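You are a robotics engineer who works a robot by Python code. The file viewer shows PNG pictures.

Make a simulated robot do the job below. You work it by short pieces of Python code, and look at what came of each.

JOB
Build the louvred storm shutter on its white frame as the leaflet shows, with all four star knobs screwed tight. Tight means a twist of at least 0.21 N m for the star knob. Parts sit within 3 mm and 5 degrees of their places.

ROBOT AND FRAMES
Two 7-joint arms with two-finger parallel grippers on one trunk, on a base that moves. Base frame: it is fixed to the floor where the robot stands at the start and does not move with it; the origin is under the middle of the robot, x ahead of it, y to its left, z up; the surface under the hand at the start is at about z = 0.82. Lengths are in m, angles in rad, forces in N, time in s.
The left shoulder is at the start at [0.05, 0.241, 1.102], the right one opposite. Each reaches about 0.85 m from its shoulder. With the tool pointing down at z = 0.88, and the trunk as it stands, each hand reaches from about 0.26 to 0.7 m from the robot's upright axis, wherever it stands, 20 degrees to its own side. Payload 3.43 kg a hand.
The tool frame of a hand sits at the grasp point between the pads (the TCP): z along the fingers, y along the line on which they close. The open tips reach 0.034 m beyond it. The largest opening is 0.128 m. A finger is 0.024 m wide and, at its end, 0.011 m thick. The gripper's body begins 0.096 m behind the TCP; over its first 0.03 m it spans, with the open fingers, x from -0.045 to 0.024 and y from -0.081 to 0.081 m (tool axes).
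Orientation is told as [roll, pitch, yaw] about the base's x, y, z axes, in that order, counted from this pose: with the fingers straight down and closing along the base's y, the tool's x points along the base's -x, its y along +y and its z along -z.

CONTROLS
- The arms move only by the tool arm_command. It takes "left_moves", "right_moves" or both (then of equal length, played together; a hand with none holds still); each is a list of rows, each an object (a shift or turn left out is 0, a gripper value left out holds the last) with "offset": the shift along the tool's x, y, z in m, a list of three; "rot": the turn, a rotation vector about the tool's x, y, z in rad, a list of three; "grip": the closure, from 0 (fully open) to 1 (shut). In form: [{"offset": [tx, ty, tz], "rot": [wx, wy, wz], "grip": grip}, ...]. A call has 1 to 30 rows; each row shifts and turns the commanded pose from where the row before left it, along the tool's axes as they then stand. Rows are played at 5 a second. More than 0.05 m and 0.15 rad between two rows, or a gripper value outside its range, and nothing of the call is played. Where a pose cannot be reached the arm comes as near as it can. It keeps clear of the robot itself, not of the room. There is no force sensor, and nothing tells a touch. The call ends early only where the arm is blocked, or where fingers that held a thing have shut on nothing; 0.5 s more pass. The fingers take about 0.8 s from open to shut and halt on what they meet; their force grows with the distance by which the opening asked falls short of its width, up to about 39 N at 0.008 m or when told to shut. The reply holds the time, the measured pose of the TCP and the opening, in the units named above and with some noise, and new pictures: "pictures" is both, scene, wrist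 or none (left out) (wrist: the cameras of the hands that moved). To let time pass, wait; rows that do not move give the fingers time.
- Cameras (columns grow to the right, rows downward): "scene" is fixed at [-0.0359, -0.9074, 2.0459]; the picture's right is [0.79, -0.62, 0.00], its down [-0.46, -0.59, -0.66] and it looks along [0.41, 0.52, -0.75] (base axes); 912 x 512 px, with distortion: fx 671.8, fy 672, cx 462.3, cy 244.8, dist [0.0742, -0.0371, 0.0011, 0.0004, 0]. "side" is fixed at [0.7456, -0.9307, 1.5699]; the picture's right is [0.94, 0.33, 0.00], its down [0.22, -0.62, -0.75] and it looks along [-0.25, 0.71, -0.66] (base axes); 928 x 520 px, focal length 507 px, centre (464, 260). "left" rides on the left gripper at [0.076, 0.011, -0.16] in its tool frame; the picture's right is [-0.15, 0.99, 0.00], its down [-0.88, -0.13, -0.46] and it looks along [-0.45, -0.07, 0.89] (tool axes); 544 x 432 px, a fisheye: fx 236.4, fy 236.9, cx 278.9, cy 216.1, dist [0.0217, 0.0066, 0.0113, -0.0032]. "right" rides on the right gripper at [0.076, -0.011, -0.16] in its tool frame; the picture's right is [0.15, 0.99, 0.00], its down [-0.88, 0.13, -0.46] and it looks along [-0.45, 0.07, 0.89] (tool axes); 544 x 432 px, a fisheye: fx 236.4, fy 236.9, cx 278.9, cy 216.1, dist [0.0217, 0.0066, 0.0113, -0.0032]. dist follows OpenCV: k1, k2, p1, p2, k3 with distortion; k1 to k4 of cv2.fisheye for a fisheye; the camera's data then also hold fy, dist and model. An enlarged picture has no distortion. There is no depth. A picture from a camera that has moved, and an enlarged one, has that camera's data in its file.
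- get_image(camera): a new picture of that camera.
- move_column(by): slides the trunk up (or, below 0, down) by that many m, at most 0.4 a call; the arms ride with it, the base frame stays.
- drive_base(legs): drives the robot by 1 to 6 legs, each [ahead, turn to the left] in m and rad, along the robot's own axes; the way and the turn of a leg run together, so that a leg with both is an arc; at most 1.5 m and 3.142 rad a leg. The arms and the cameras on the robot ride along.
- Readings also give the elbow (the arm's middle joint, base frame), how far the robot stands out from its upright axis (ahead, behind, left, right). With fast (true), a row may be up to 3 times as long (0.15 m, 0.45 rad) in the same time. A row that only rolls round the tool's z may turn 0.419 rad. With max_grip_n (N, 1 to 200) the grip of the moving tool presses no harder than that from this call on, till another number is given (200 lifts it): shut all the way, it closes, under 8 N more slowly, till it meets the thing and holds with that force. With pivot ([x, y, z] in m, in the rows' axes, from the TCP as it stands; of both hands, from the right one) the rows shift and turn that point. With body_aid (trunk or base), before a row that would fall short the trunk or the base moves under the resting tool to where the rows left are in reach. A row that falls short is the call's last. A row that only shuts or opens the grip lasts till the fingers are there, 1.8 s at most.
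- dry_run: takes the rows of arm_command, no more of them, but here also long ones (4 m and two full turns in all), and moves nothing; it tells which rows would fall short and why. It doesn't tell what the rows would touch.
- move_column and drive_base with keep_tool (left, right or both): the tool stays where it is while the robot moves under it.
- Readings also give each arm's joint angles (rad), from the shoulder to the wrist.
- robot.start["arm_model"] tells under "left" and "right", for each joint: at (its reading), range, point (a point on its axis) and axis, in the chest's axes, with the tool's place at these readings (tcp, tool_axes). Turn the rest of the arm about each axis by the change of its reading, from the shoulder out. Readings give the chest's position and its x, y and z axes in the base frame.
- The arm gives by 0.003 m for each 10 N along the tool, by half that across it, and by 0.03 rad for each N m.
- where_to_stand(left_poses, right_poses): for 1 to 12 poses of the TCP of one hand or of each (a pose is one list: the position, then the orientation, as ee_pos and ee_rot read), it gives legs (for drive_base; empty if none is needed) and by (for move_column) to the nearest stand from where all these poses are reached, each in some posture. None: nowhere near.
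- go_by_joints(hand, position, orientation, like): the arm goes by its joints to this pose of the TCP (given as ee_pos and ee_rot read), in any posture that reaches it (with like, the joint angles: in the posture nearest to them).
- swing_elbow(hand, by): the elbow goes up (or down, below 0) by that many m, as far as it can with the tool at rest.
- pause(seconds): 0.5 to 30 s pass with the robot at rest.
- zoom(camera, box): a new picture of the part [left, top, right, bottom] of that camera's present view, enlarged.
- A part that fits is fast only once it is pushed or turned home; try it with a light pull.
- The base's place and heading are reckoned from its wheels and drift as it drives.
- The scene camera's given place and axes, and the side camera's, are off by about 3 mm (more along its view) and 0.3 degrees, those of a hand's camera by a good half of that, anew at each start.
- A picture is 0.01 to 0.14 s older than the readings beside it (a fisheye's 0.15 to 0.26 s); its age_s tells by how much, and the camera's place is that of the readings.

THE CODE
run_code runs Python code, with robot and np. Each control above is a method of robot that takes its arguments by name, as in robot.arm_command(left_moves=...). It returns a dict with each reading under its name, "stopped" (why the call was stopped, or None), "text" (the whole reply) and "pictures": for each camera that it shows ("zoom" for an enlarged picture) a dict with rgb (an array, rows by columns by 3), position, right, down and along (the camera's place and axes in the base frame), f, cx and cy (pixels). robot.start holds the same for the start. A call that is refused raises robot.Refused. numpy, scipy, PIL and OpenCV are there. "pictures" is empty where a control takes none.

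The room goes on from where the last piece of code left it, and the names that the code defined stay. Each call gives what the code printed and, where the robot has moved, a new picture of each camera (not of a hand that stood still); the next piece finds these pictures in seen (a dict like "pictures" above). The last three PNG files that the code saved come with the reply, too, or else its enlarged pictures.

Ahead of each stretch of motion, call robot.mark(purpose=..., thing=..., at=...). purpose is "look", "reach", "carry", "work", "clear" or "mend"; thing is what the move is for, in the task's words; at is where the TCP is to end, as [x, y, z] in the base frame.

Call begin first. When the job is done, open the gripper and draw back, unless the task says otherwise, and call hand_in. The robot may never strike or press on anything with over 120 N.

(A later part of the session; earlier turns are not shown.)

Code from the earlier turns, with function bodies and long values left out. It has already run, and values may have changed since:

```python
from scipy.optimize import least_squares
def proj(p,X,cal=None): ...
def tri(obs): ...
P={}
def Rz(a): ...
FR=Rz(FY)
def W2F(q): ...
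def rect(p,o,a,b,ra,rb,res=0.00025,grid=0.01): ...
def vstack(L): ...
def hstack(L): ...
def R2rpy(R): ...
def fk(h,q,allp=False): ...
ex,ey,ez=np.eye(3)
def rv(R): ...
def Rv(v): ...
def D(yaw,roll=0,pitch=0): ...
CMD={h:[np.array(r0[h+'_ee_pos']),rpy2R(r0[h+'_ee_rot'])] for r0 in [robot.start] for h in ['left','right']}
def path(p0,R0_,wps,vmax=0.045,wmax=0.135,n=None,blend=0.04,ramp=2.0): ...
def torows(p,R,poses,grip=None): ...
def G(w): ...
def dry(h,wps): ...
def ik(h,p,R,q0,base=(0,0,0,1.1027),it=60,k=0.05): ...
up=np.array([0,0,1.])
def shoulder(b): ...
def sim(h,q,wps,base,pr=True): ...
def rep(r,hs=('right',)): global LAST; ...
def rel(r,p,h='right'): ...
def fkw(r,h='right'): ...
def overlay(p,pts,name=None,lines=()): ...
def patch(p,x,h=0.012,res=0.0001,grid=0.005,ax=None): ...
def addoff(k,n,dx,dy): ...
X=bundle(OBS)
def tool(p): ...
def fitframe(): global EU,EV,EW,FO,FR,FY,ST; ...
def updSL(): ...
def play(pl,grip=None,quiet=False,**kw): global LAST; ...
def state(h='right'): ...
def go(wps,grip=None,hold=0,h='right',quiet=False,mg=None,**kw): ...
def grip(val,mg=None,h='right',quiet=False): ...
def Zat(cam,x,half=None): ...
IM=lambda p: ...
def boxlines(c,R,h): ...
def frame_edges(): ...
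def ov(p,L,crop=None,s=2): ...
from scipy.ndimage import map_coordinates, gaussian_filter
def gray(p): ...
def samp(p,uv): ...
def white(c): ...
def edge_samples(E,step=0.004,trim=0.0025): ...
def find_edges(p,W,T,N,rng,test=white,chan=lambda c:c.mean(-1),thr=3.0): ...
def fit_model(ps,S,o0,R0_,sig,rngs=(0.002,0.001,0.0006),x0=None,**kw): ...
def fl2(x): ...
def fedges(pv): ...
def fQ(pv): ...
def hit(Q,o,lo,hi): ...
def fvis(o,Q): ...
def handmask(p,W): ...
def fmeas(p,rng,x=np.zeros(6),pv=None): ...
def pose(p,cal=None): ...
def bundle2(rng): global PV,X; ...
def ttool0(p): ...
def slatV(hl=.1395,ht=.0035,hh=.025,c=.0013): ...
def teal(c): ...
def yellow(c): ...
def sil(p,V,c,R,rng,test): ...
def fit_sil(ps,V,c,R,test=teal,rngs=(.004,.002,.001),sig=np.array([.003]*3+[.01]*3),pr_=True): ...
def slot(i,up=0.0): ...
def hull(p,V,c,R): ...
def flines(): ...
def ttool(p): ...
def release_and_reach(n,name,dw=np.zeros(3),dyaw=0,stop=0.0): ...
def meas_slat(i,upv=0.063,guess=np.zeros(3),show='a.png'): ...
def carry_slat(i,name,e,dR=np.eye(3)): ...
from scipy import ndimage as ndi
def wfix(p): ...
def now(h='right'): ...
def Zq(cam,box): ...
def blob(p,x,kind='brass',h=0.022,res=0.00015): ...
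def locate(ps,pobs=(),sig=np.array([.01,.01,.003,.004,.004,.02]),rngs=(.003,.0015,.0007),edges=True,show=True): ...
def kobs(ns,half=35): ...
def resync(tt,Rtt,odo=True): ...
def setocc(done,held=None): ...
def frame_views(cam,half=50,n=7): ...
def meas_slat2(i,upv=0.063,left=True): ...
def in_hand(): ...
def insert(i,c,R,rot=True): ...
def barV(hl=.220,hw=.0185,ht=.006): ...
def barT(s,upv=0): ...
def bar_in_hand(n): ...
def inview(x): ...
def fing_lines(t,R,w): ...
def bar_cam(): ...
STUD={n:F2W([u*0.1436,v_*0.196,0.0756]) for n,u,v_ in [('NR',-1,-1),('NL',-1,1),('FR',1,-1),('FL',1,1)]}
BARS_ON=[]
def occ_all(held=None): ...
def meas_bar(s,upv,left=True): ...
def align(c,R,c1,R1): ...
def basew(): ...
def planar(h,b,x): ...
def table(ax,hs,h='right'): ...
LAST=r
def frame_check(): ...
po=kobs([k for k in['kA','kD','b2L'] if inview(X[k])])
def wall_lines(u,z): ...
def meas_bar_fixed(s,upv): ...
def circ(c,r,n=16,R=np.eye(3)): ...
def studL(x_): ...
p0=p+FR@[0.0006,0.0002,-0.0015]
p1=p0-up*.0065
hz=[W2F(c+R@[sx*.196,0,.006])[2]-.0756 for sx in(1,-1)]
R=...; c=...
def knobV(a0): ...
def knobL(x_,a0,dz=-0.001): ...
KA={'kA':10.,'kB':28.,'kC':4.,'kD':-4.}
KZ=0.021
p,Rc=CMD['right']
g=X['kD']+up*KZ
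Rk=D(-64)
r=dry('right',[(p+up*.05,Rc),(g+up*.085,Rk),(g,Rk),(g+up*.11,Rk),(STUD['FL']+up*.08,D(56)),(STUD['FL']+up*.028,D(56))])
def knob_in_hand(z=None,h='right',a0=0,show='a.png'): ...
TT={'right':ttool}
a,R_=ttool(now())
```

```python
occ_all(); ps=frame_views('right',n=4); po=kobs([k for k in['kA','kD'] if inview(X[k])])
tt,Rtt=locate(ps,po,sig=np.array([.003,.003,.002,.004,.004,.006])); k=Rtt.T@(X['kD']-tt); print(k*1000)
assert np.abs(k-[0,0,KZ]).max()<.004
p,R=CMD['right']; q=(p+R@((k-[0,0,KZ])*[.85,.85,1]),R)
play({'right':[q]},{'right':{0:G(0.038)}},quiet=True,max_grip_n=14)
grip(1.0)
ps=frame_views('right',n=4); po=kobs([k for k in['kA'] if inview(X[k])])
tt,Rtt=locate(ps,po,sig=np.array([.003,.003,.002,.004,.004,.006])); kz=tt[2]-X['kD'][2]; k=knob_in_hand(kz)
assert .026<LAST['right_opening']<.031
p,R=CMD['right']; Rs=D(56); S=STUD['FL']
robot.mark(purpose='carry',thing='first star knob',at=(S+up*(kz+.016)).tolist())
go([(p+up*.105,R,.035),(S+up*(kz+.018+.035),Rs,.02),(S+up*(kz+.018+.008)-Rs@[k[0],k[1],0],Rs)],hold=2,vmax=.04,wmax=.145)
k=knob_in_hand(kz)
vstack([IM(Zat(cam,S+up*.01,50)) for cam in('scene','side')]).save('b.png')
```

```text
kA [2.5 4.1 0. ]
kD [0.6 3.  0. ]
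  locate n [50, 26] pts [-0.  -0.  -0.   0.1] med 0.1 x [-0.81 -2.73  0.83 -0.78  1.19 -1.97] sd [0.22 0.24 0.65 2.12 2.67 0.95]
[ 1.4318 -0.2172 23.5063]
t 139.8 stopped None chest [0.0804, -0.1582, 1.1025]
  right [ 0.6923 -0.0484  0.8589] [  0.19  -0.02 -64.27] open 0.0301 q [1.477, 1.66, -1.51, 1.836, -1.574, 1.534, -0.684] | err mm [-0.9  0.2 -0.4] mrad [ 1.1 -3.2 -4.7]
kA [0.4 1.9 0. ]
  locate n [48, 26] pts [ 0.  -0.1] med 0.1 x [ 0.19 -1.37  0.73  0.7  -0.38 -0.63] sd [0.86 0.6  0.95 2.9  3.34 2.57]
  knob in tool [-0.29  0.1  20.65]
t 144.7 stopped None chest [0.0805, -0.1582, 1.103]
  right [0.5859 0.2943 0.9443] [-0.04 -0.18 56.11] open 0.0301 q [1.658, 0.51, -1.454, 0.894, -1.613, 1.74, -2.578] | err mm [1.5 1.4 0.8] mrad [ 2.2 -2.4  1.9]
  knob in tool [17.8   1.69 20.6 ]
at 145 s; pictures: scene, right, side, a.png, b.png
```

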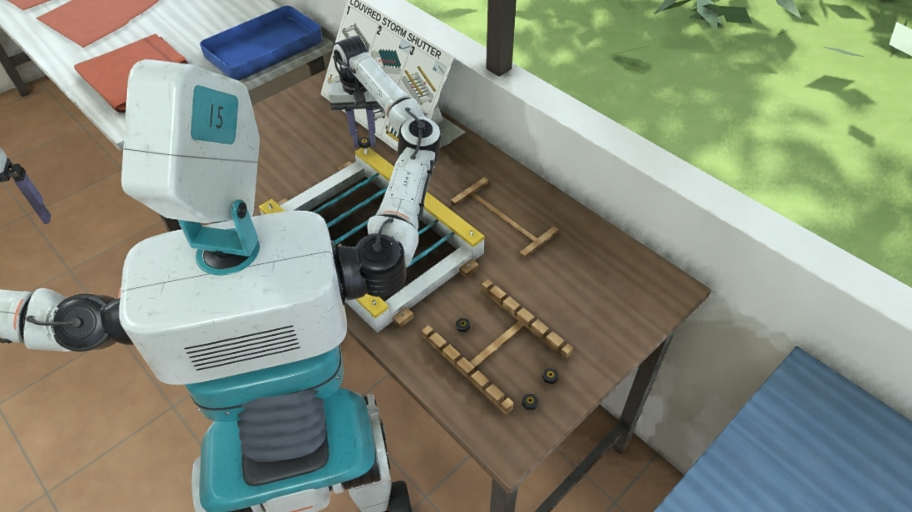

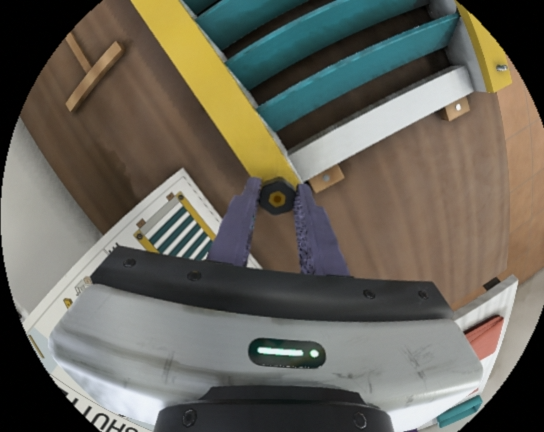

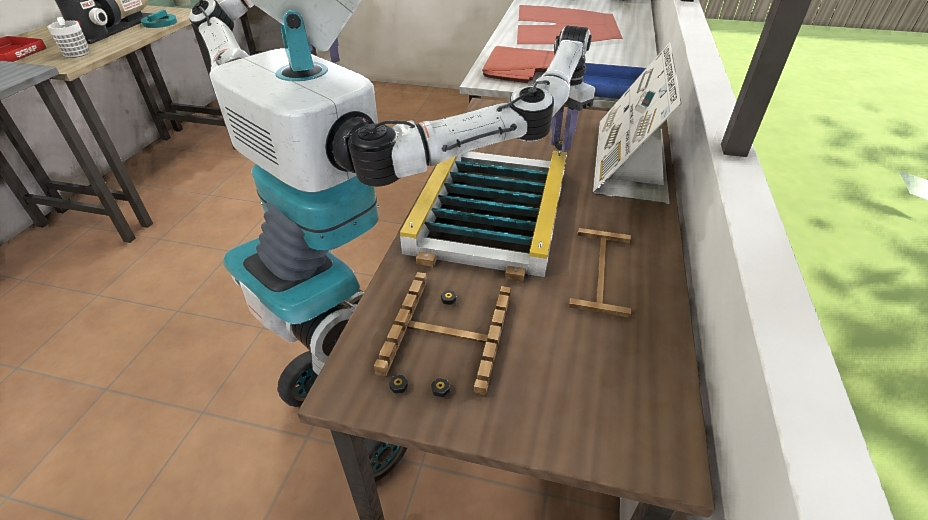

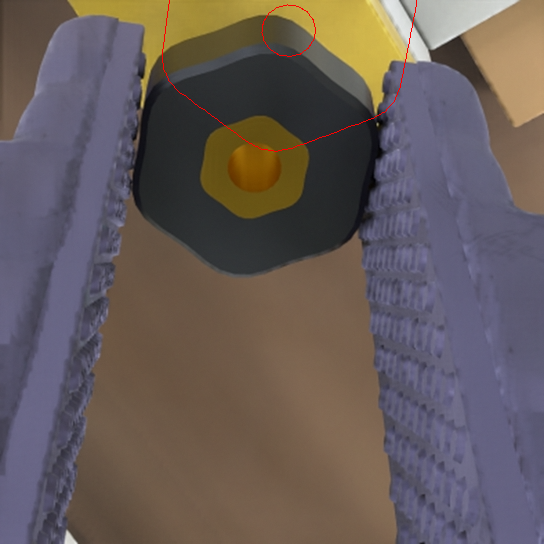

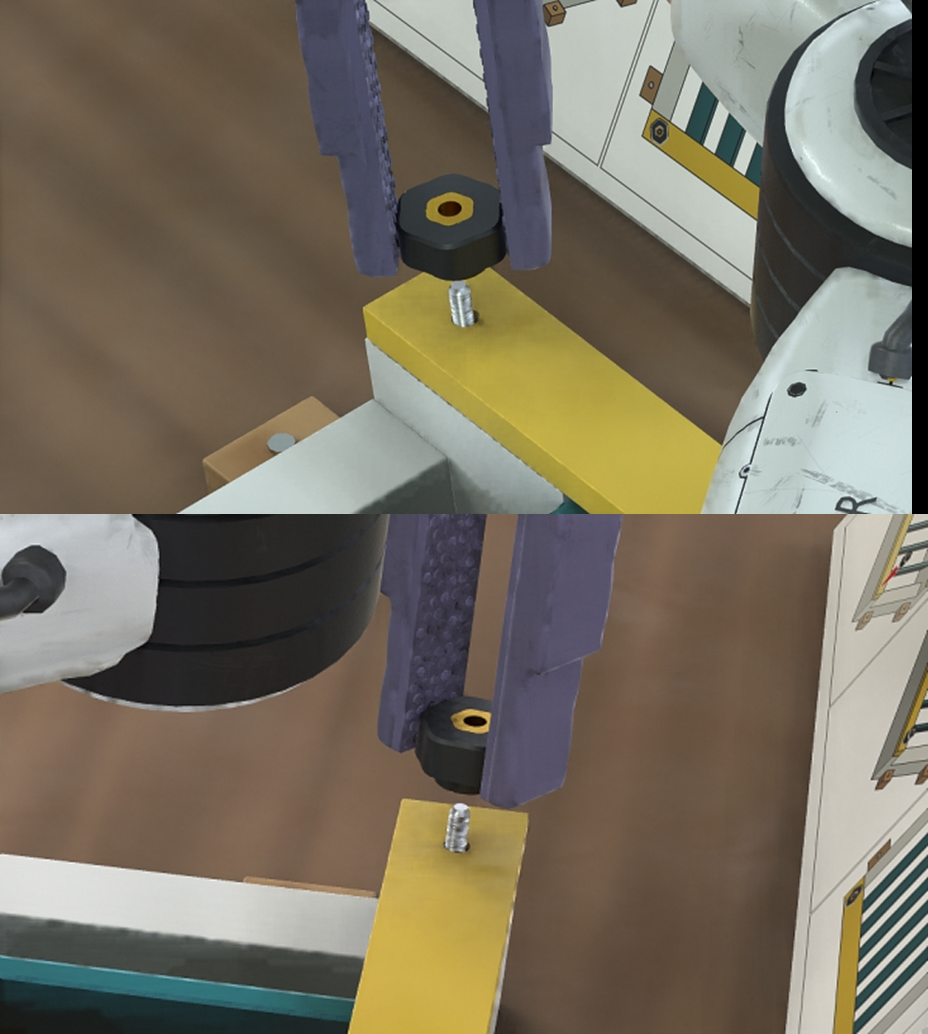

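```python
def ring(p,x_,h=0.0115,res=0.0001,hole=False):
    x_=np.array(x_,float)
    for it in range(2):
        a=gaussian_filter(np.array(rect(p,x_,ex,ey,(-h,h),(-h,h),res=res,grid=0)).astype(float),(1,1,0)); n=a.shape[0]; yy,xx=np.mgrid[:n,:a.shape[1]]; r=np.hypot(xx*res-h,yy*res-h)
        s=(a[...,0]+a[...,1])/2-a[...,2]; th=.5*np.percentile(s[r<.0075],70); m0=(s>th)
        if hole: g_=a[...,:2].mean(-1); m0=m0&(g_>.55*np.percentile(g_[m0&(r<.008)],60)) if (m0&(r<.008)).any() else m0
        m=ndi.binary_fill_holes(m0); A=1.4e-4
        if hole: m=ndi.binary_fill_holes(m&~m0); A=3.2e-5
        l,n_=ndi.label(m)
        if n_==0 or th<10: return None
        ar=ndi.sum(m,l,range(1,n_+1))*res**2; j=np.argmin(np.abs(np.log(ar/A))); cy,cx=ndi.center_of_mass(l==j+1); x_=x_+[-h+cx*res,h-cy*res,0]
    return x_ if .7<ar[j]/A<1.35 else None
def knob_in_hand(z=None,h='right',a0=0,show='a.png',grp=None):
    p=Zq(h,[240,165,320,245] if h=='right' else [238,165,318,245]); 
    if grp: p['grp']=grp
    a,R_=TT[h](p); z=KZ if z is None else z
    b=ring(p,a+R_@[0,0,z]); k=R_.T@(b-a); print('  knob in tool',np.round(k*1000,2))
    if show: ov(p,knobL(b,np.degrees(R2rpy(R_)[2])+a0),s=1).save(show)
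    return k
def meas_knob(S,kz,h='right'):
    occ_all(); ps=frame_views(h,n=5); tt,Rtt=locate(ps,sig=np.array([.004,.004,.002,.003,.003,.006]),rngs=(.004,.003,.0015,.0007)); tt,Rtt=TT[h](ps[0])
    k=knob_in_hand(kz,h,show=None,grp=ps[0]['grp']); top=tt+Rtt@k; print('  wrist: knob top - stud',np.round((top-S)*1000,2),'tilt',np.round(Rtt[:2,2]*1000,1))
    obs=[];I=[]
    for cam in('scene','side'):
        p=Zat(cam,top,50); b=ring(p,top,hole=True)
        if b is not None: obs.append((p,proj(p,b)[0])); print('  ',cam,np.round((b-S)*1000,2))
        I.append(ov(p,circ(top,.0032)+circ(S,.002)+[(S,S+up*.03)],(top-up*.012,220),2))
    if len(obs)==2: x_,e=tri(obs); print('   tri',np.round((x_-S)*1000,2),e)
    def f(x_): return np.concatenate([(x_-top)/[.0003,.0003,.0005]]+[(proj(p,x_)[0]-uv)/.6 for p,uv in obs])
    top=least_squares(f,top,x_scale=1e-3).x; print('  fused',np.round((top-S)*1000,2)); hstack(I).save('a.png'); return top,Rtt
top,Rtt=meas_knob(S,kz)
```

```text
locate n [48, 37, 34] pts [] med 0.13 x [ 0.14 -1.47  0.49 -0.05  0.73 -8.12] sd [3.98 0.52 0.83 2.98 2.83 1.12]
  knob in tool [-0.29  0.15 20.65]
  wrist: knob top - stud [ 0.73  0.46 27.12] tilt [1.9 1.6]
   scene [ 0.78  0.38 27.12]
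   side [ 0.78  0.16 27.12]
   tri [ 0.77  0.4  27.05] [0.1, 0.1]
  fused [ 0.77  0.42 27.04]
at 145 s; pictures: a.png
```

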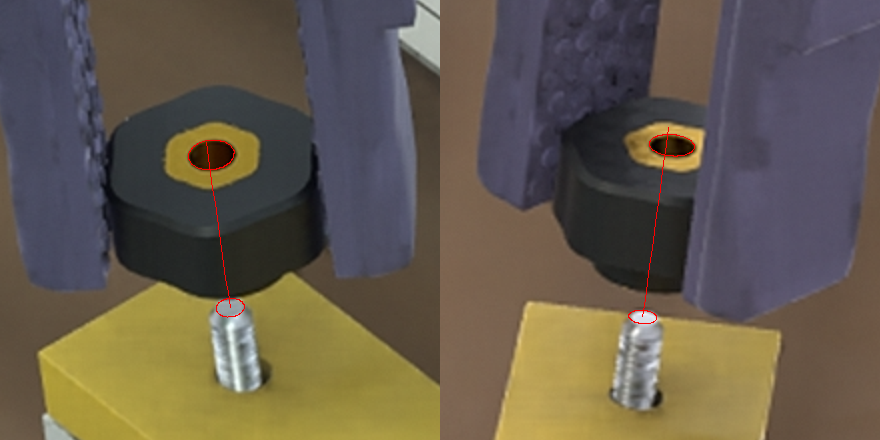

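```python
def knob_to(top,S,hgt,h='right',gain=1.0):
    p,R=CMD[h]; d=S+up*hgt-top; d[:2]*=gain; n=max(1,int(np.ceil(abs(d[2])/.004))); ps=[(p+d*[1,1,(i+1)/n],R) for i in range(n)]
    play({h:ps+[ps[-1]]*2})
knob_to(top,S,.0192); top,Rtt=meas_knob(S,kz)
if np.linalg.norm((top-S)[:2])<.0008:
    knob_to(top,S,.0145,gain=.7); top,Rtt=meas_knob(S,kz)
```

```text
t 145.7 stopped None chest [0.0806, -0.1582, 1.103]
  right [0.5852 0.2942 0.9363] [ 0.05 -0.36 55.88] open 0.0301 q [1.646, 0.515, -1.456, 0.904, -1.616, 1.726, -2.569] | err mm [1.6 1.6 0.6] mrad [ 5.7 -2.7 -2.1]
  locate n [46, 35, 46] pts [] med 0.1 x [ 0.17 -1.78  0.79  0.05  0.28 -0.07] sd [3.98 0.5  0.73 2.98 2.81 1.11]
  knob in tool [-0.29  0.14 20.65]
  wrist: knob top - stud [ 0.12  0.05 19.38] tilt [2.7 5.1]
   scene [ 0.08  0.11 19.38]
   side [ 0.31 -0.32 19.38]
   tri [ 0.24  0.43 19.02] [0.0, 0.0]
  fused [ 0.19  0.18 19.2 ]
t 146.6 stopped None chest [0.0806, -0.1582, 1.103]
  right [0.5848 0.2931 0.9311] [ 0.01 -0.26 56.  ] open 0.0301 q [1.637, 0.52, -1.457, 0.916, -1.618, 1.717, -2.562] | err mm [1.3 0.7 0.2] mrad [ 3.8 -2.4  0. ]
  locate n [49, 36, 33] pts [] med 0.11 x [ 0.08 -0.84  1.11  0.1   0.69 -2.18] sd [3.98 0.49 0.78 2.98 2.81 1.14]
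  knob in tool [-0.29  0.15 20.65]
  wrist: knob top - stud [-0.41 -0.06 14.56] tilt [2.  3.3]
   scene [-0.53 -0.17 14.56]
   side [-0.51 -0.39 14.56]
   tri [-0.52 -0.13 14.46] [0.0, 0.0]
  fused [-0.5  -0.1  14.45]
at 147 s; pictures: scene, right, side, a.png
```

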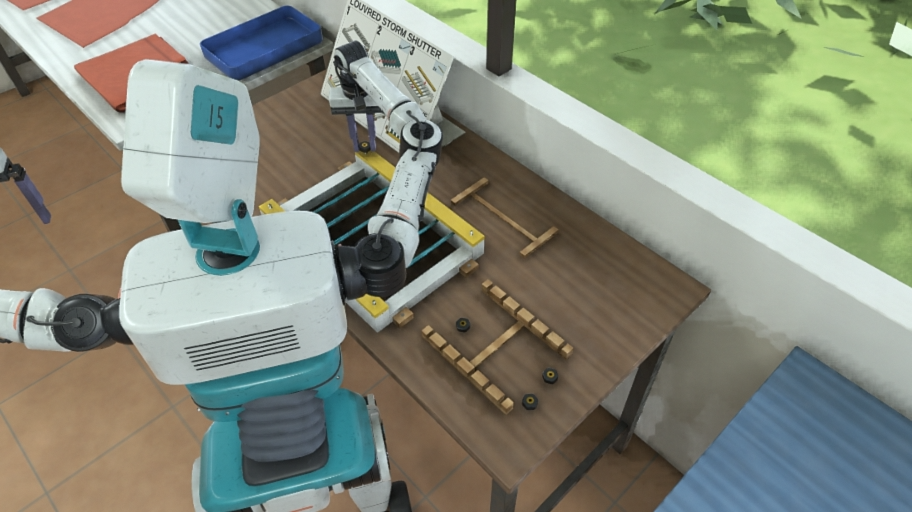

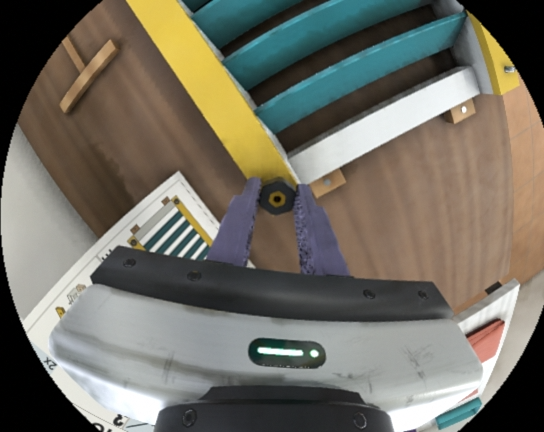

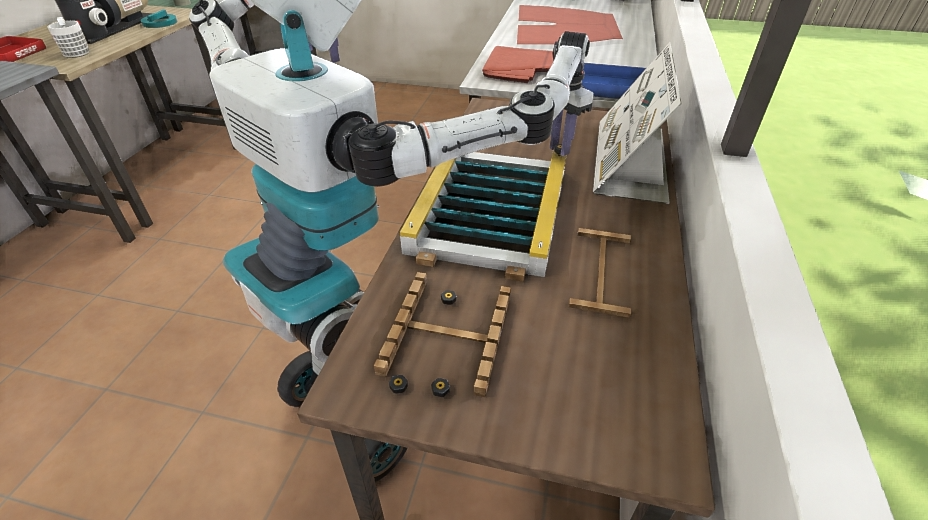

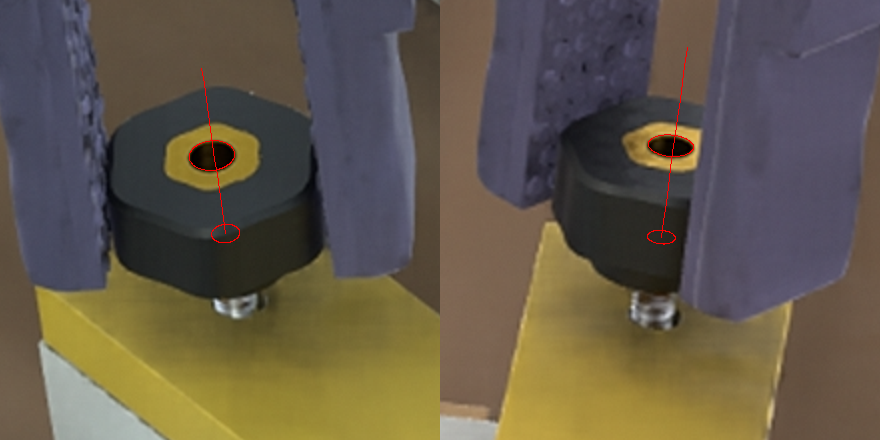

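```python
knob_to(top,S,.0115,gain=.7); top,Rtt=meas_knob(S,kz); print(LAST['text'])
```

```text
t 147.3 stopped None chest [0.0805, -0.1582, 1.103]
  right [0.5838 0.2939 0.9278] [ 0.01 -0.16 55.99] open 0.0301 q [1.632, 0.517, -1.459, 0.911, -1.62, 1.712, -2.567] | err mm [-0.   1.4 -0.2] mrad [ 2.4 -1.5 -0.1]
  locate n [49, 34, 33] pts [] med 0.12 x [ 0.1  -1.07  1.08  0.09  0.63 -2.02] sd [3.98 0.49 0.77 2.98 2.81 1.15]
  knob in tool [-0.29  0.14 20.65]
  wrist: knob top - stud [-1.42  0.45 11.2 ] tilt [1.2 1.9]
   scene [ 0.15  0.42 11.2 ]
   side [ 0.14  0.27 11.2 ]
   tri [ 0.14  0.42 11.16] [0.0, 0.0]
  fused [-0.1   0.34 11.24]
time: 147.3
left_ee_pos: [-0.1794, 0.3857, 1.0609]
left_ee_rot: [-0.002, 0.001, 1.168]
left_opening: 0.128
left_joint angles: [2.199, 1.271, -1.719, 1.609, -1.358, 2.012, -2.77]
left_elbow: [-0.3561, 0.1771, 1.1639]
right_ee_pos: [0.5773, 0.2939, 0.9279]
right_ee_rot: [0.0, -0.003, 0.989]
right_opening: 0.0301
right_joint angles: [1.632, 0.517, -1.459, 0.911, -1.62, 1.712, -2.567]
right_elbow: [0.5553, -0.0025, 1.1221]
right joints allow a turn about the tool's z of: [5.585, -0.349]
trunk travel left (down, up): [-0.274, 0.127]
robot x, y, heading: [0.0799, -0.1609, 1.174]
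stands out: [0.658, 0.28, 0.589, 0.439]
chest position: [0.0805, -0.1582, 1.103]
chest axes: [[0.39, 0.9208, 0.0], [-0.9208, 0.39, 0.0], [0.0, 0.0, 1.0]]
at 147 s; pictures: scene, right, side, a.png
```

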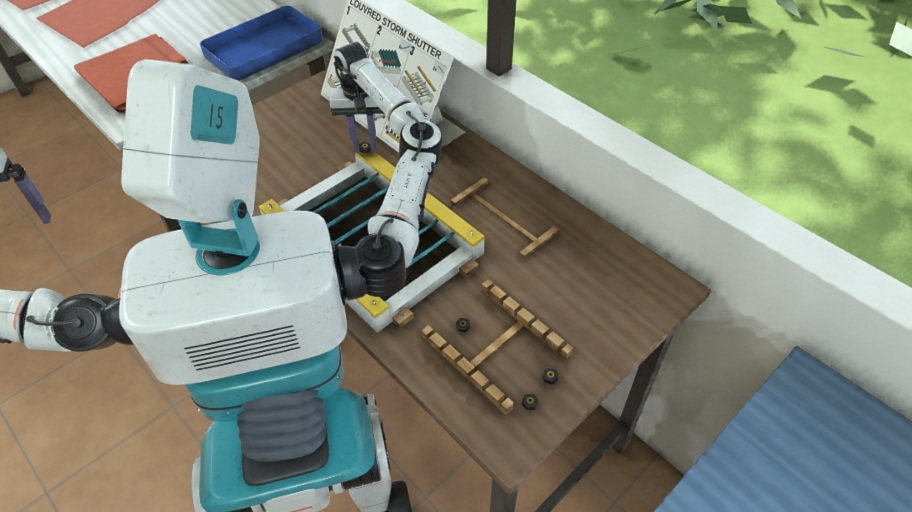

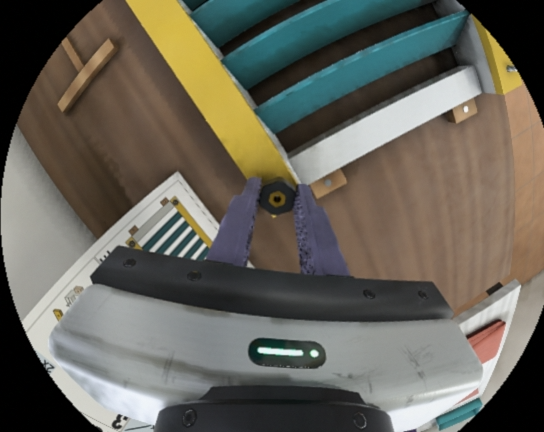

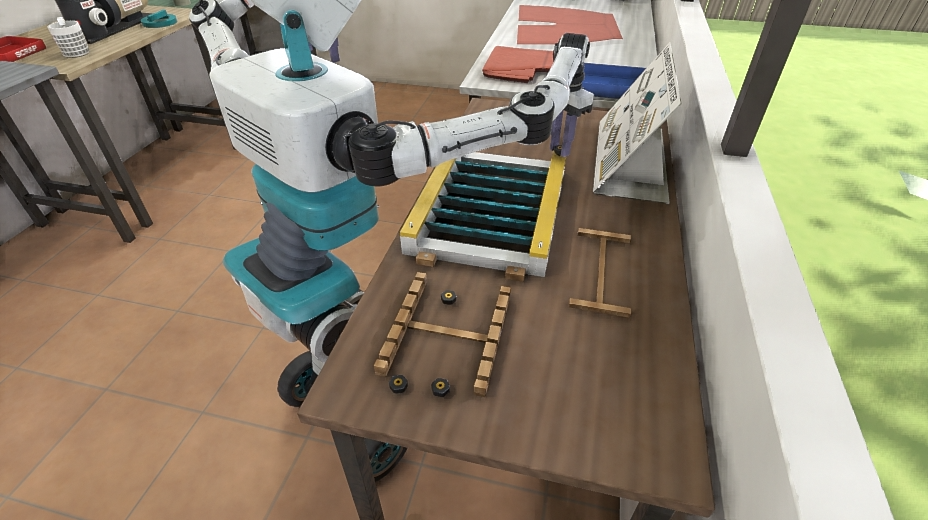

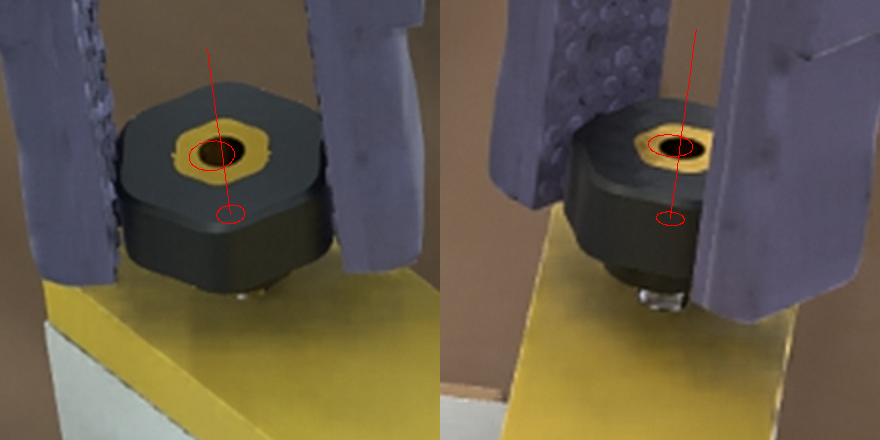

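```python
knob_to(top,S,.0082,gain=.5); top,Rtt=meas_knob(S,kz)
```

```text
t 148.0 stopped None chest [0.0803, -0.1583, 1.103]
  right [0.5843 0.2935 0.9263] [ 0.15 -0.15 56.  ] open 0.0301 q [1.628, 0.52, -1.457, 0.913, -1.618, 1.71, -2.567] | err mm [0.4 1.2 1.3] mrad [ 3.6  0.7 -0.1]
  locate n [49, 35, 33] pts [] med 0.13 x [ 0.08 -0.88  1.28  0.16  0.39 -1.29] sd [3.98 0.49 0.76 2.98 2.81 1.15]
  knob in tool [-0.26  0.13 20.65]
  wrist: knob top - stud [-0.96  0.22  9.91] tilt [-0.9  3.1]
   scene [0.06 0.12 9.91]
   side [ 0.11 -0.11  9.91]
   tri [0.09 0.19 9.78] [0.0, 0.0]
  fused [-0.08  0.13  9.85]
at 148 s; pictures: scene, side, a.png
```

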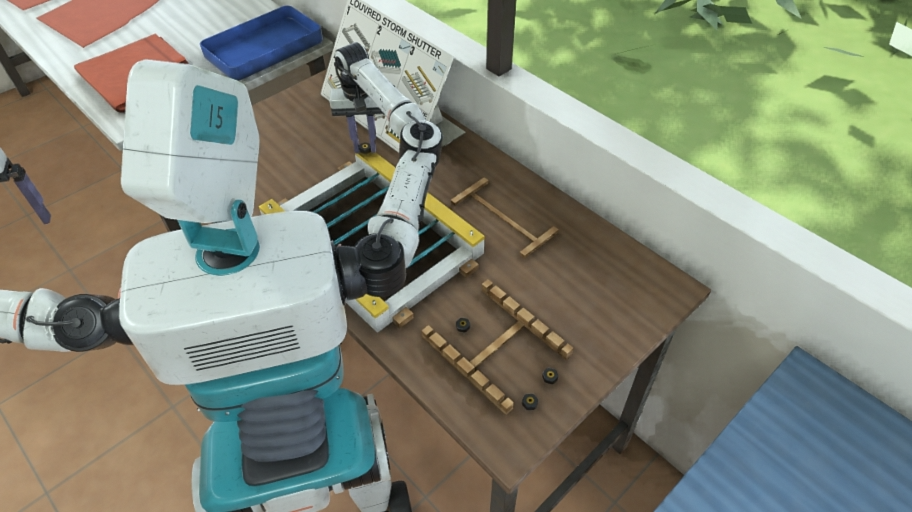

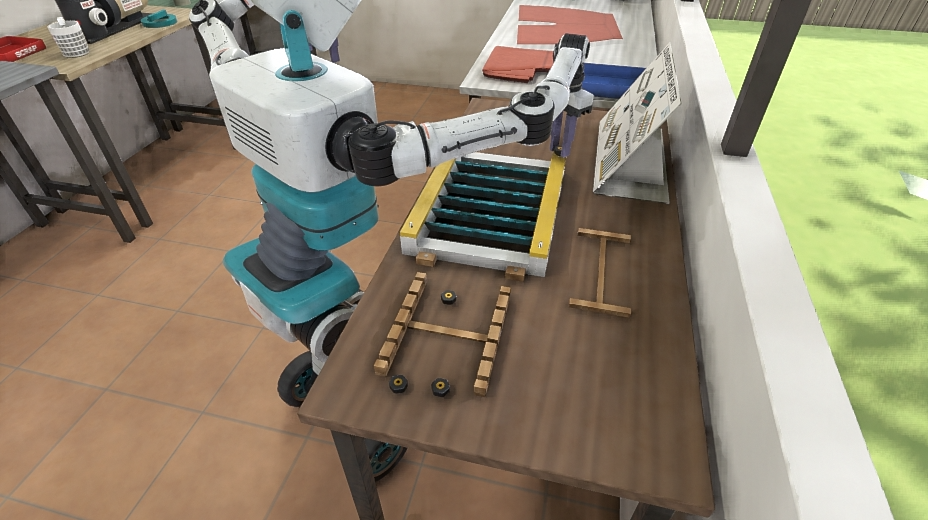

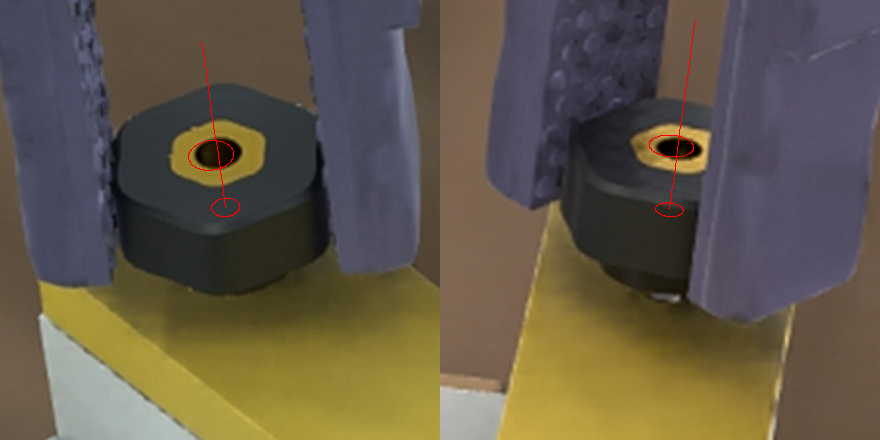

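```python
def roll(deg,h='right',w=0.41,pre=(),post=(),g=None,hold=1,quiet=False,ramp=1,**kw):
    """pure rolls about the tool's z; pre/post: world shifts played as rows of their own"""
    p,R=CMD[h]; rows=[]
    for d in pre: rows.append({'offset':(R.T@d).tolist()}); p=p+d
    a=np.radians(deg); prof=lambda N:(lambda k:np.minimum(1,np.minimum(k,N+1-k)/(ramp+1)))(np.arange(N)+1.); N=1
    while prof(N).sum()*w<abs(a): N+=1
    for s in prof(N)/prof(N).sum()*a: rows.append({'rot':[0,0,float(s)]})
    R=R@Rz(a)
    for d in post: rows.append({'offset':(R.T@d).tolist()}); p=p+d
    rows+=[{'offset':[0,0,0]} for _ in range(hold)]
    for i,val in (g or {}).items(): rows[i]['grip']=val
    global LAST; LAST=r=robot.arm_command(**{h+'_moves':rows},**kw); CMD[h]=[p,R]
    if not quiet or r['stopped']: print('t',r['time'],'stopped',r['stopped']); state(h)
    if r['stopped']: print(r['text']); raise RuntimeError('stopped')
    return r
robot.mark(purpose='work',thing='first star knob',at=(S+up*(kz+.006)).tolist())
roll(180); top,Rtt=meas_knob(S,kz)
```

```text
t 150.2 stopped None
  right [0.5839 0.2952 0.9259] [   0.13    0.02 -124.22] open 0.0301 q [1.618, 0.513, -1.442, 0.904, -1.635, 1.717, 0.574] | err mm [0.  2.9 0.9] mrad [-1.  -2.  -3.8]
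numpy/_core/fromnumeric.py:3860: RuntimeWarning: Mean of empty slice.
  return _methods._mean(a, axis=axis, dtype=dtype,
numpy/_core/_methods.py:144: RuntimeWarning: invalid value encountered in scalar divide
  ret = ret.dtype.type(ret / rcount)
  locate n [0] pts [] med nan x [0. 0. 0. 0. 0. 0.] sd [4. 4. 2. 3. 3. 6.]
  knob in tool [-0.24  0.12 20.65]
  wrist: knob top - stud [0.35 1.15 8.21] tilt [ 1.7 -0.4]
   scene [0.7  1.36 8.21]
   side [-0.18  2.07  8.21]
   tri [0.09 0.2  9.26] [0.0, 0.0]
  fused [0.21 0.86 8.78]
at 150 s; pictures: scene, right, side, a.png
```

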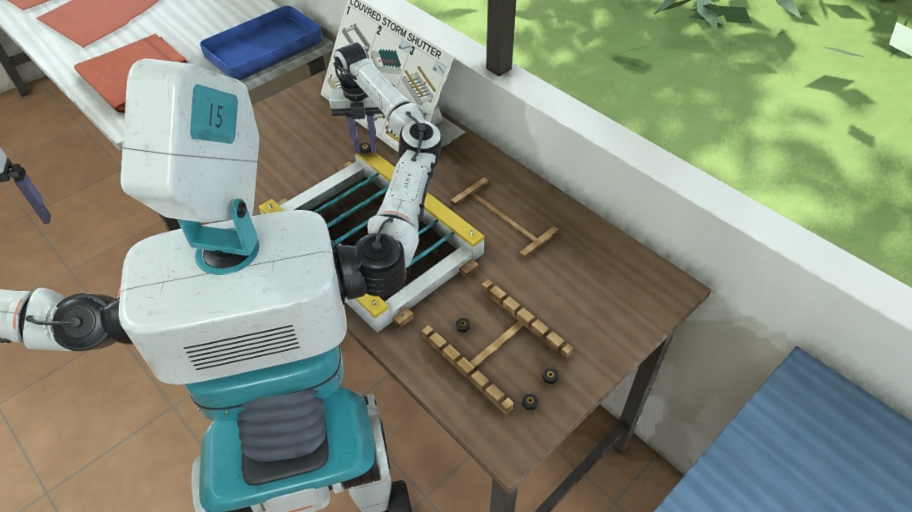

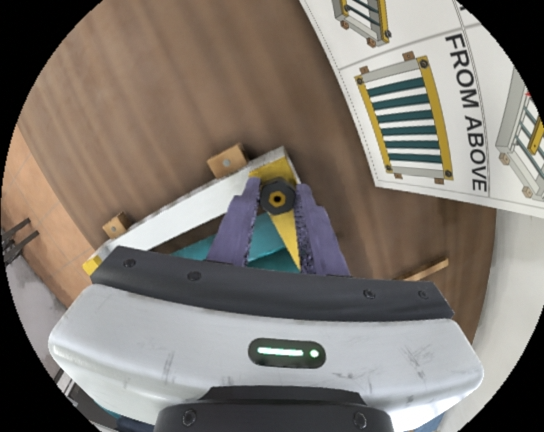

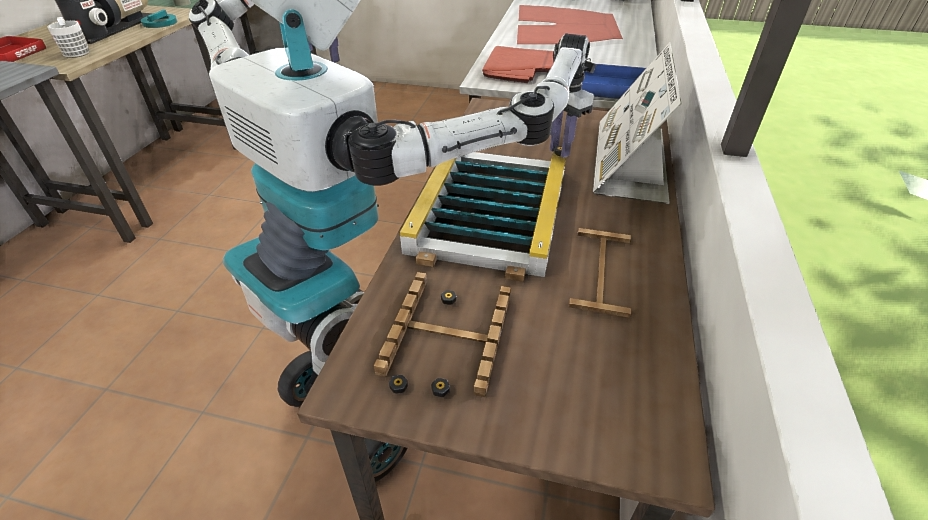

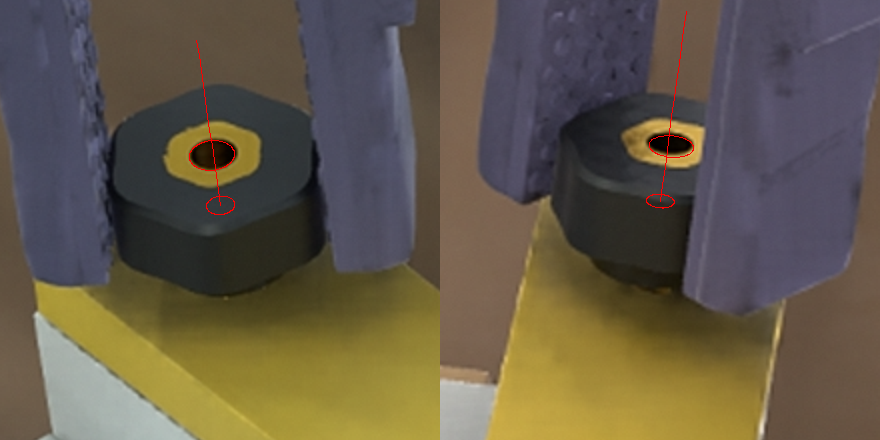

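```python
import warnings; warnings.filterwarnings('ignore')
def knob_h(S,guess,cams=('scene','side')):
    out={}
    for cam in cams:
        p=Zat(cam,S+up*guess,50 if cam in('scene','side') else 30); b=ring(p,S+up*guess,hole=True)
        if b is None: continue
        uv=proj(p,b)[0]; s=least_squares(lambda z:proj(p,S+up*z[0])[0]-uv,[guess],x_scale=1e-3); out[cam]=round(float(s.x[0])*1000,2)
    return out
def rewind(h='right',deg=300):
    p,R=CMD[h]; a=-np.radians(deg); N=int(np.ceil(abs(a)/.41))+1; pr=np.ones(N);pr[0]=pr[-1]=.5
    rows=[{'grip':G(0.044)}]+[{'rot':[0,0,float(s)]} for s in pr/pr.sum()*a]+[{'offset':[0,0,0]}]
    global LAST; LAST=r=robot.arm_command(**{h+'_moves':rows}); CMD[h]=[p,R@Rz(a)]
    if r['stopped']: print(r['text']); raise RuntimeError('stopped')
def regrip(hgt,zb,h='right',mg=None):
    """hgt: knob top over the stud tip; zb: true minus camera-given tool height"""
    a,R_=TT[h](now(h)); z=a[2]+zb-S[2]-hgt; k=knob_in_hand(z,h); p,R=CMD[h]
    assert np.abs(k[:2]).max()<.004
    d=np.array([k[0]*.8,k[1]*.8,k[2]-(KZ-.0005)])
    rows=([{'offset':d.tolist(),'grip':1.0}] if np.linalg.norm(d)>.0006 else [])+[{'grip':1.0}]
    if len(rows)==2: CMD[h]=[p+R@d,R]; rows[0]['grip']=G(0.038)
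    global LAST; LAST=r=robot.arm_command(**{h+'_moves':rows},**({'max_grip_n':mg} if mg else {}))
    if r['stopped']: print(r['text']); raise RuntimeError('stopped')
    print('  gripped',r[h+'_opening'])
roll(120); H=knob_h(S,.0089); print(H)
rewind(); H=knob_h(S,.0089); print(H); state()
a,R_=ttool(now()); k=knob_in_hand(a[2]+.0011-S[2]-.0089)
```

```text
t 151.9 stopped None
  right [0.5837 0.2942 0.9254] [ -0.04   0.12 115.82] open 0.0301 q [1.6, 0.515, -1.401, 0.911, -1.667, 1.733, 2.67] | err mm [-0.2  1.9  0.4] mrad [-1.6 -1.6 -3.1]
{'side': 9.01}
{'scene': 9.19, 'side': 9.01}
  right [0.5842 0.2934 0.9271] [ 0.26 -0.21 56.18] open 0.0444 q [1.625, 0.524, -1.457, 0.92, -1.616, 1.705, -2.569] | err mm [0.3 1.1 2.1] mrad [5.6 1.8 3.2]
  knob in tool [-1.61 -0.12 22.29]
at 156 s; pictures: scene, right, side, a.png
```

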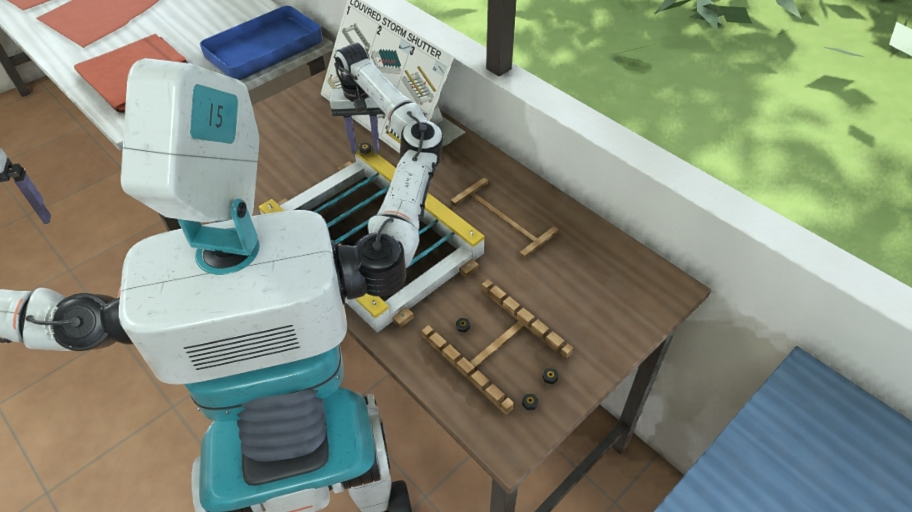

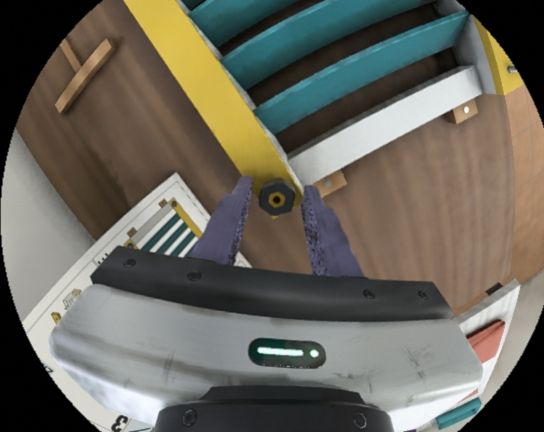

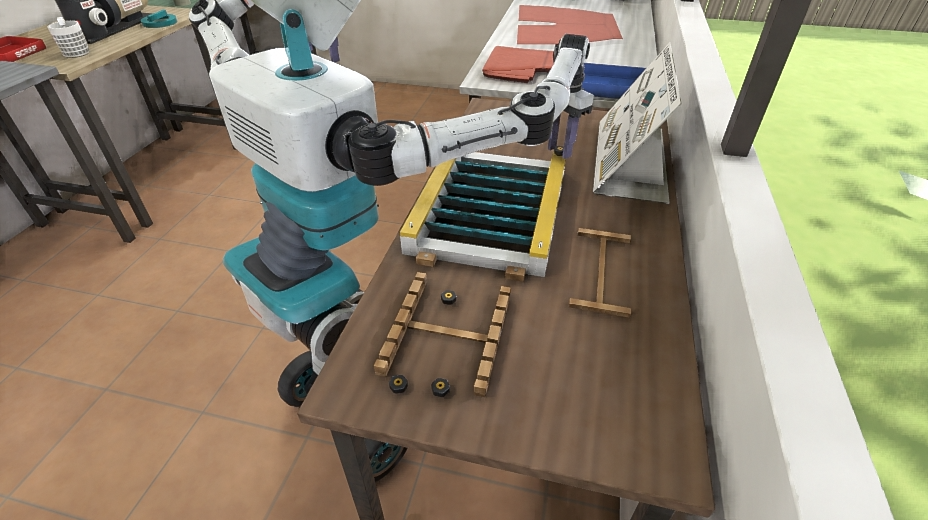

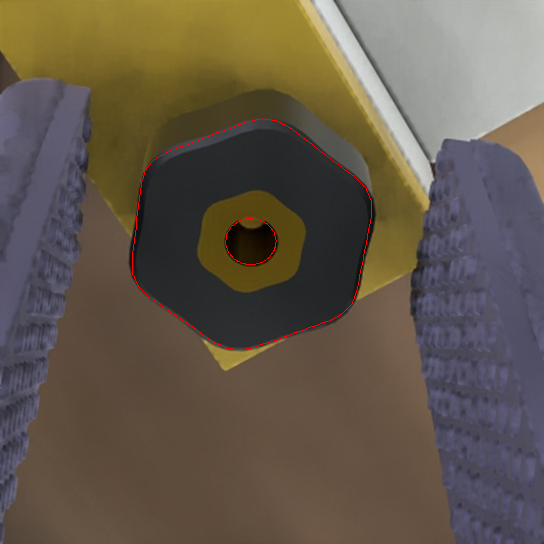

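```python
hg=.0091
for i in range(3):
    regrip(hg,.0011); roll(300); hg-=.000833
    assert LAST['right_opening']<.0306
    rewind(); H=knob_h(S,hg); print(hg,H)
    assert abs(np.mean(list(H.values()))/1000-hg)<.0005
```

```text
knob in tool [-1.53 -0.13 22.09]
  gripped 0.0296
t 161.2 stopped None
  right [0.586  0.2952 0.9224] [  0.05  -0.1  115.66] open 0.0293 q [1.602, 0.513, -1.41, 0.902, -1.656, 1.724, 2.669] | err mm [ 1.4  1.9 -1. ] mrad [ 1.2  1.5 -5.9]
0.008267 {'scene': 8.36, 'side': 8.19}
  knob in tool [ 0.43  1.32 19.93]
  gripped 0.0291
t 169.6 stopped stopped in row 11 (right hand): the arm was blocked; the commanded pose is now the measured one
  right [0.5837 0.2942 0.9228] [   0.15   -0.19 -143.44] open 0.0288 q [1.606, 0.513, -1.422, 0.906, -1.648, 1.723, 0.911] | err mm [ 0.2  0.6 -1.2] mrad [  -1.9    4.3 1755.2]
time: 169.6
left_ee_pos: [-0.1793, 0.3857, 1.0609]
left_ee_rot: [-0.002, 0.001, 1.168]
left_opening: 0.128
left_joint angles: [2.197, 1.272, -1.721, 1.611, -1.358, 2.009, -2.77]
left_elbow: [-0.3512, 0.1764, 1.1659]
right_ee_pos: [0.5776, 0.2952, 0.9239]
right_ee_rot: [0.002, -0.003, -2.491]
right_opening: 0.0288
right_joint angles: [1.606, 0.513, -1.422, 0.906, -1.648, 1.723, 0.911]
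right_elbow: [0.5563, -0.0006, 1.1166]
right joints allow a turn about the tool's z of: [2.094, -3.84]
trunk travel left (down, up): [-0.274, 0.127]
robot x, y, heading: [0.08, -0.1609, 1.174]
stands out: [0.707, 0.28, 0.59, 0.438]
chest position: [0.0792, -0.1588, 1.104]
chest axes: [[0.3899, 0.9208, 0.0001], [-0.9208, 0.3899, 0.0001], [0.0001, -0.0001, 1.0]]
stopped in row 11 (right hand): the arm was blocked; the commanded pose is now the measured one
Traceback (most recent call last):
  File "code76", line 4, in <module>
    regrip(hg,.0011); roll(300); hg-=.000833
                      ~~~~^^^^^
  File "code74", line 15, in roll
    if r['stopped']: print(r['text']); raise RuntimeError('stopped')
                                       ^^^^^^^^^^^^^^^^^^^^^^^^^^^^^
RuntimeError: stopped
at 170 s; pictures: scene, right, side, a.png
```

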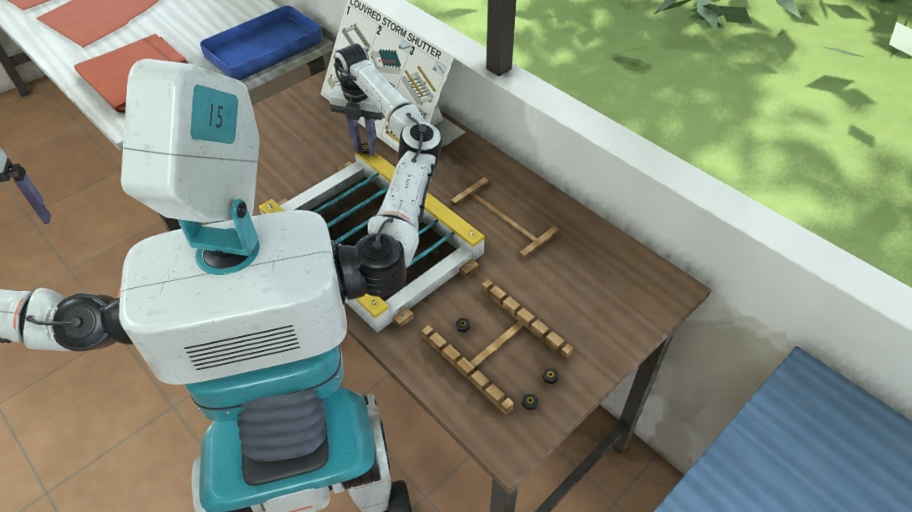

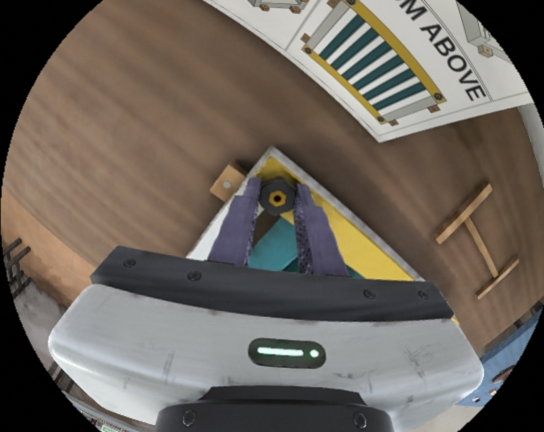

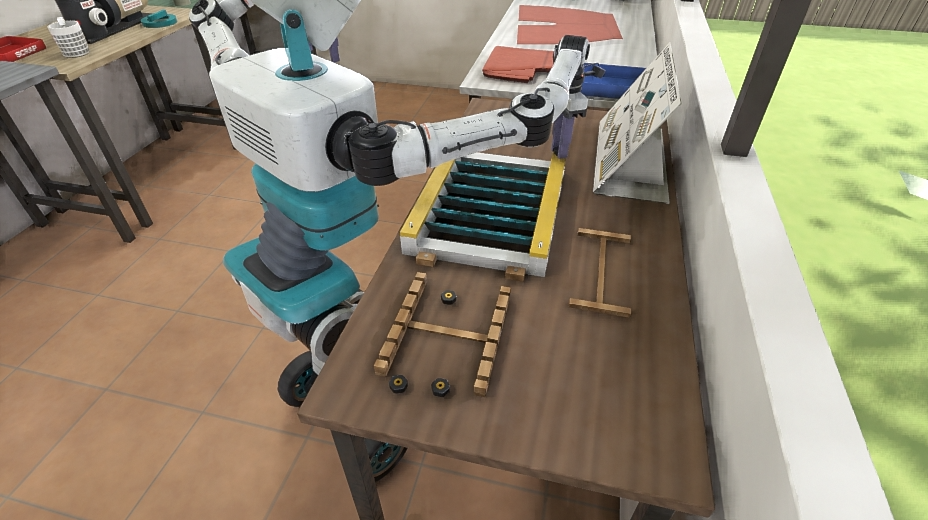

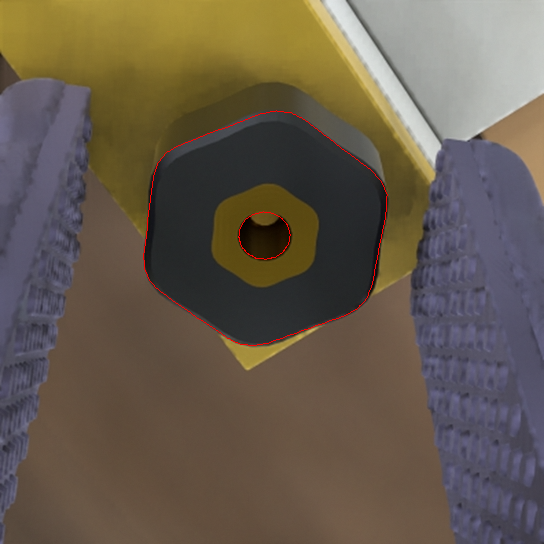

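```python
print(knob_h(S,.0077)); occ_all(); frame_check()
a,R_=ttool(now()); k=knob_in_hand(a[2]+.0011-S[2]-.0077)
L=circ(S-up*.012,.009)+circ(S+up*(.0077-.018),.009)+circ(S+up*.0077,.0032)
pp=[Zat(cam,S,40) for cam in('scene','side')]
vstack([hstack([ov(p,[],(S,250),2) for p in pp]),hstack([ov(p,L,(S,250),2) for p in pp])]).save('b.png')
p=Zat('left',S,25); IM(p).save('c.png')
```

```text
{'scene': 7.82}
frame shift mm,mm,mrad [-0.0371 -0.0177 -0.0399] 0.16523842147717072
  knob in tool [ 0.8   0.15 19.13]
at 170 s; pictures: a.png, b.png, c.png
```

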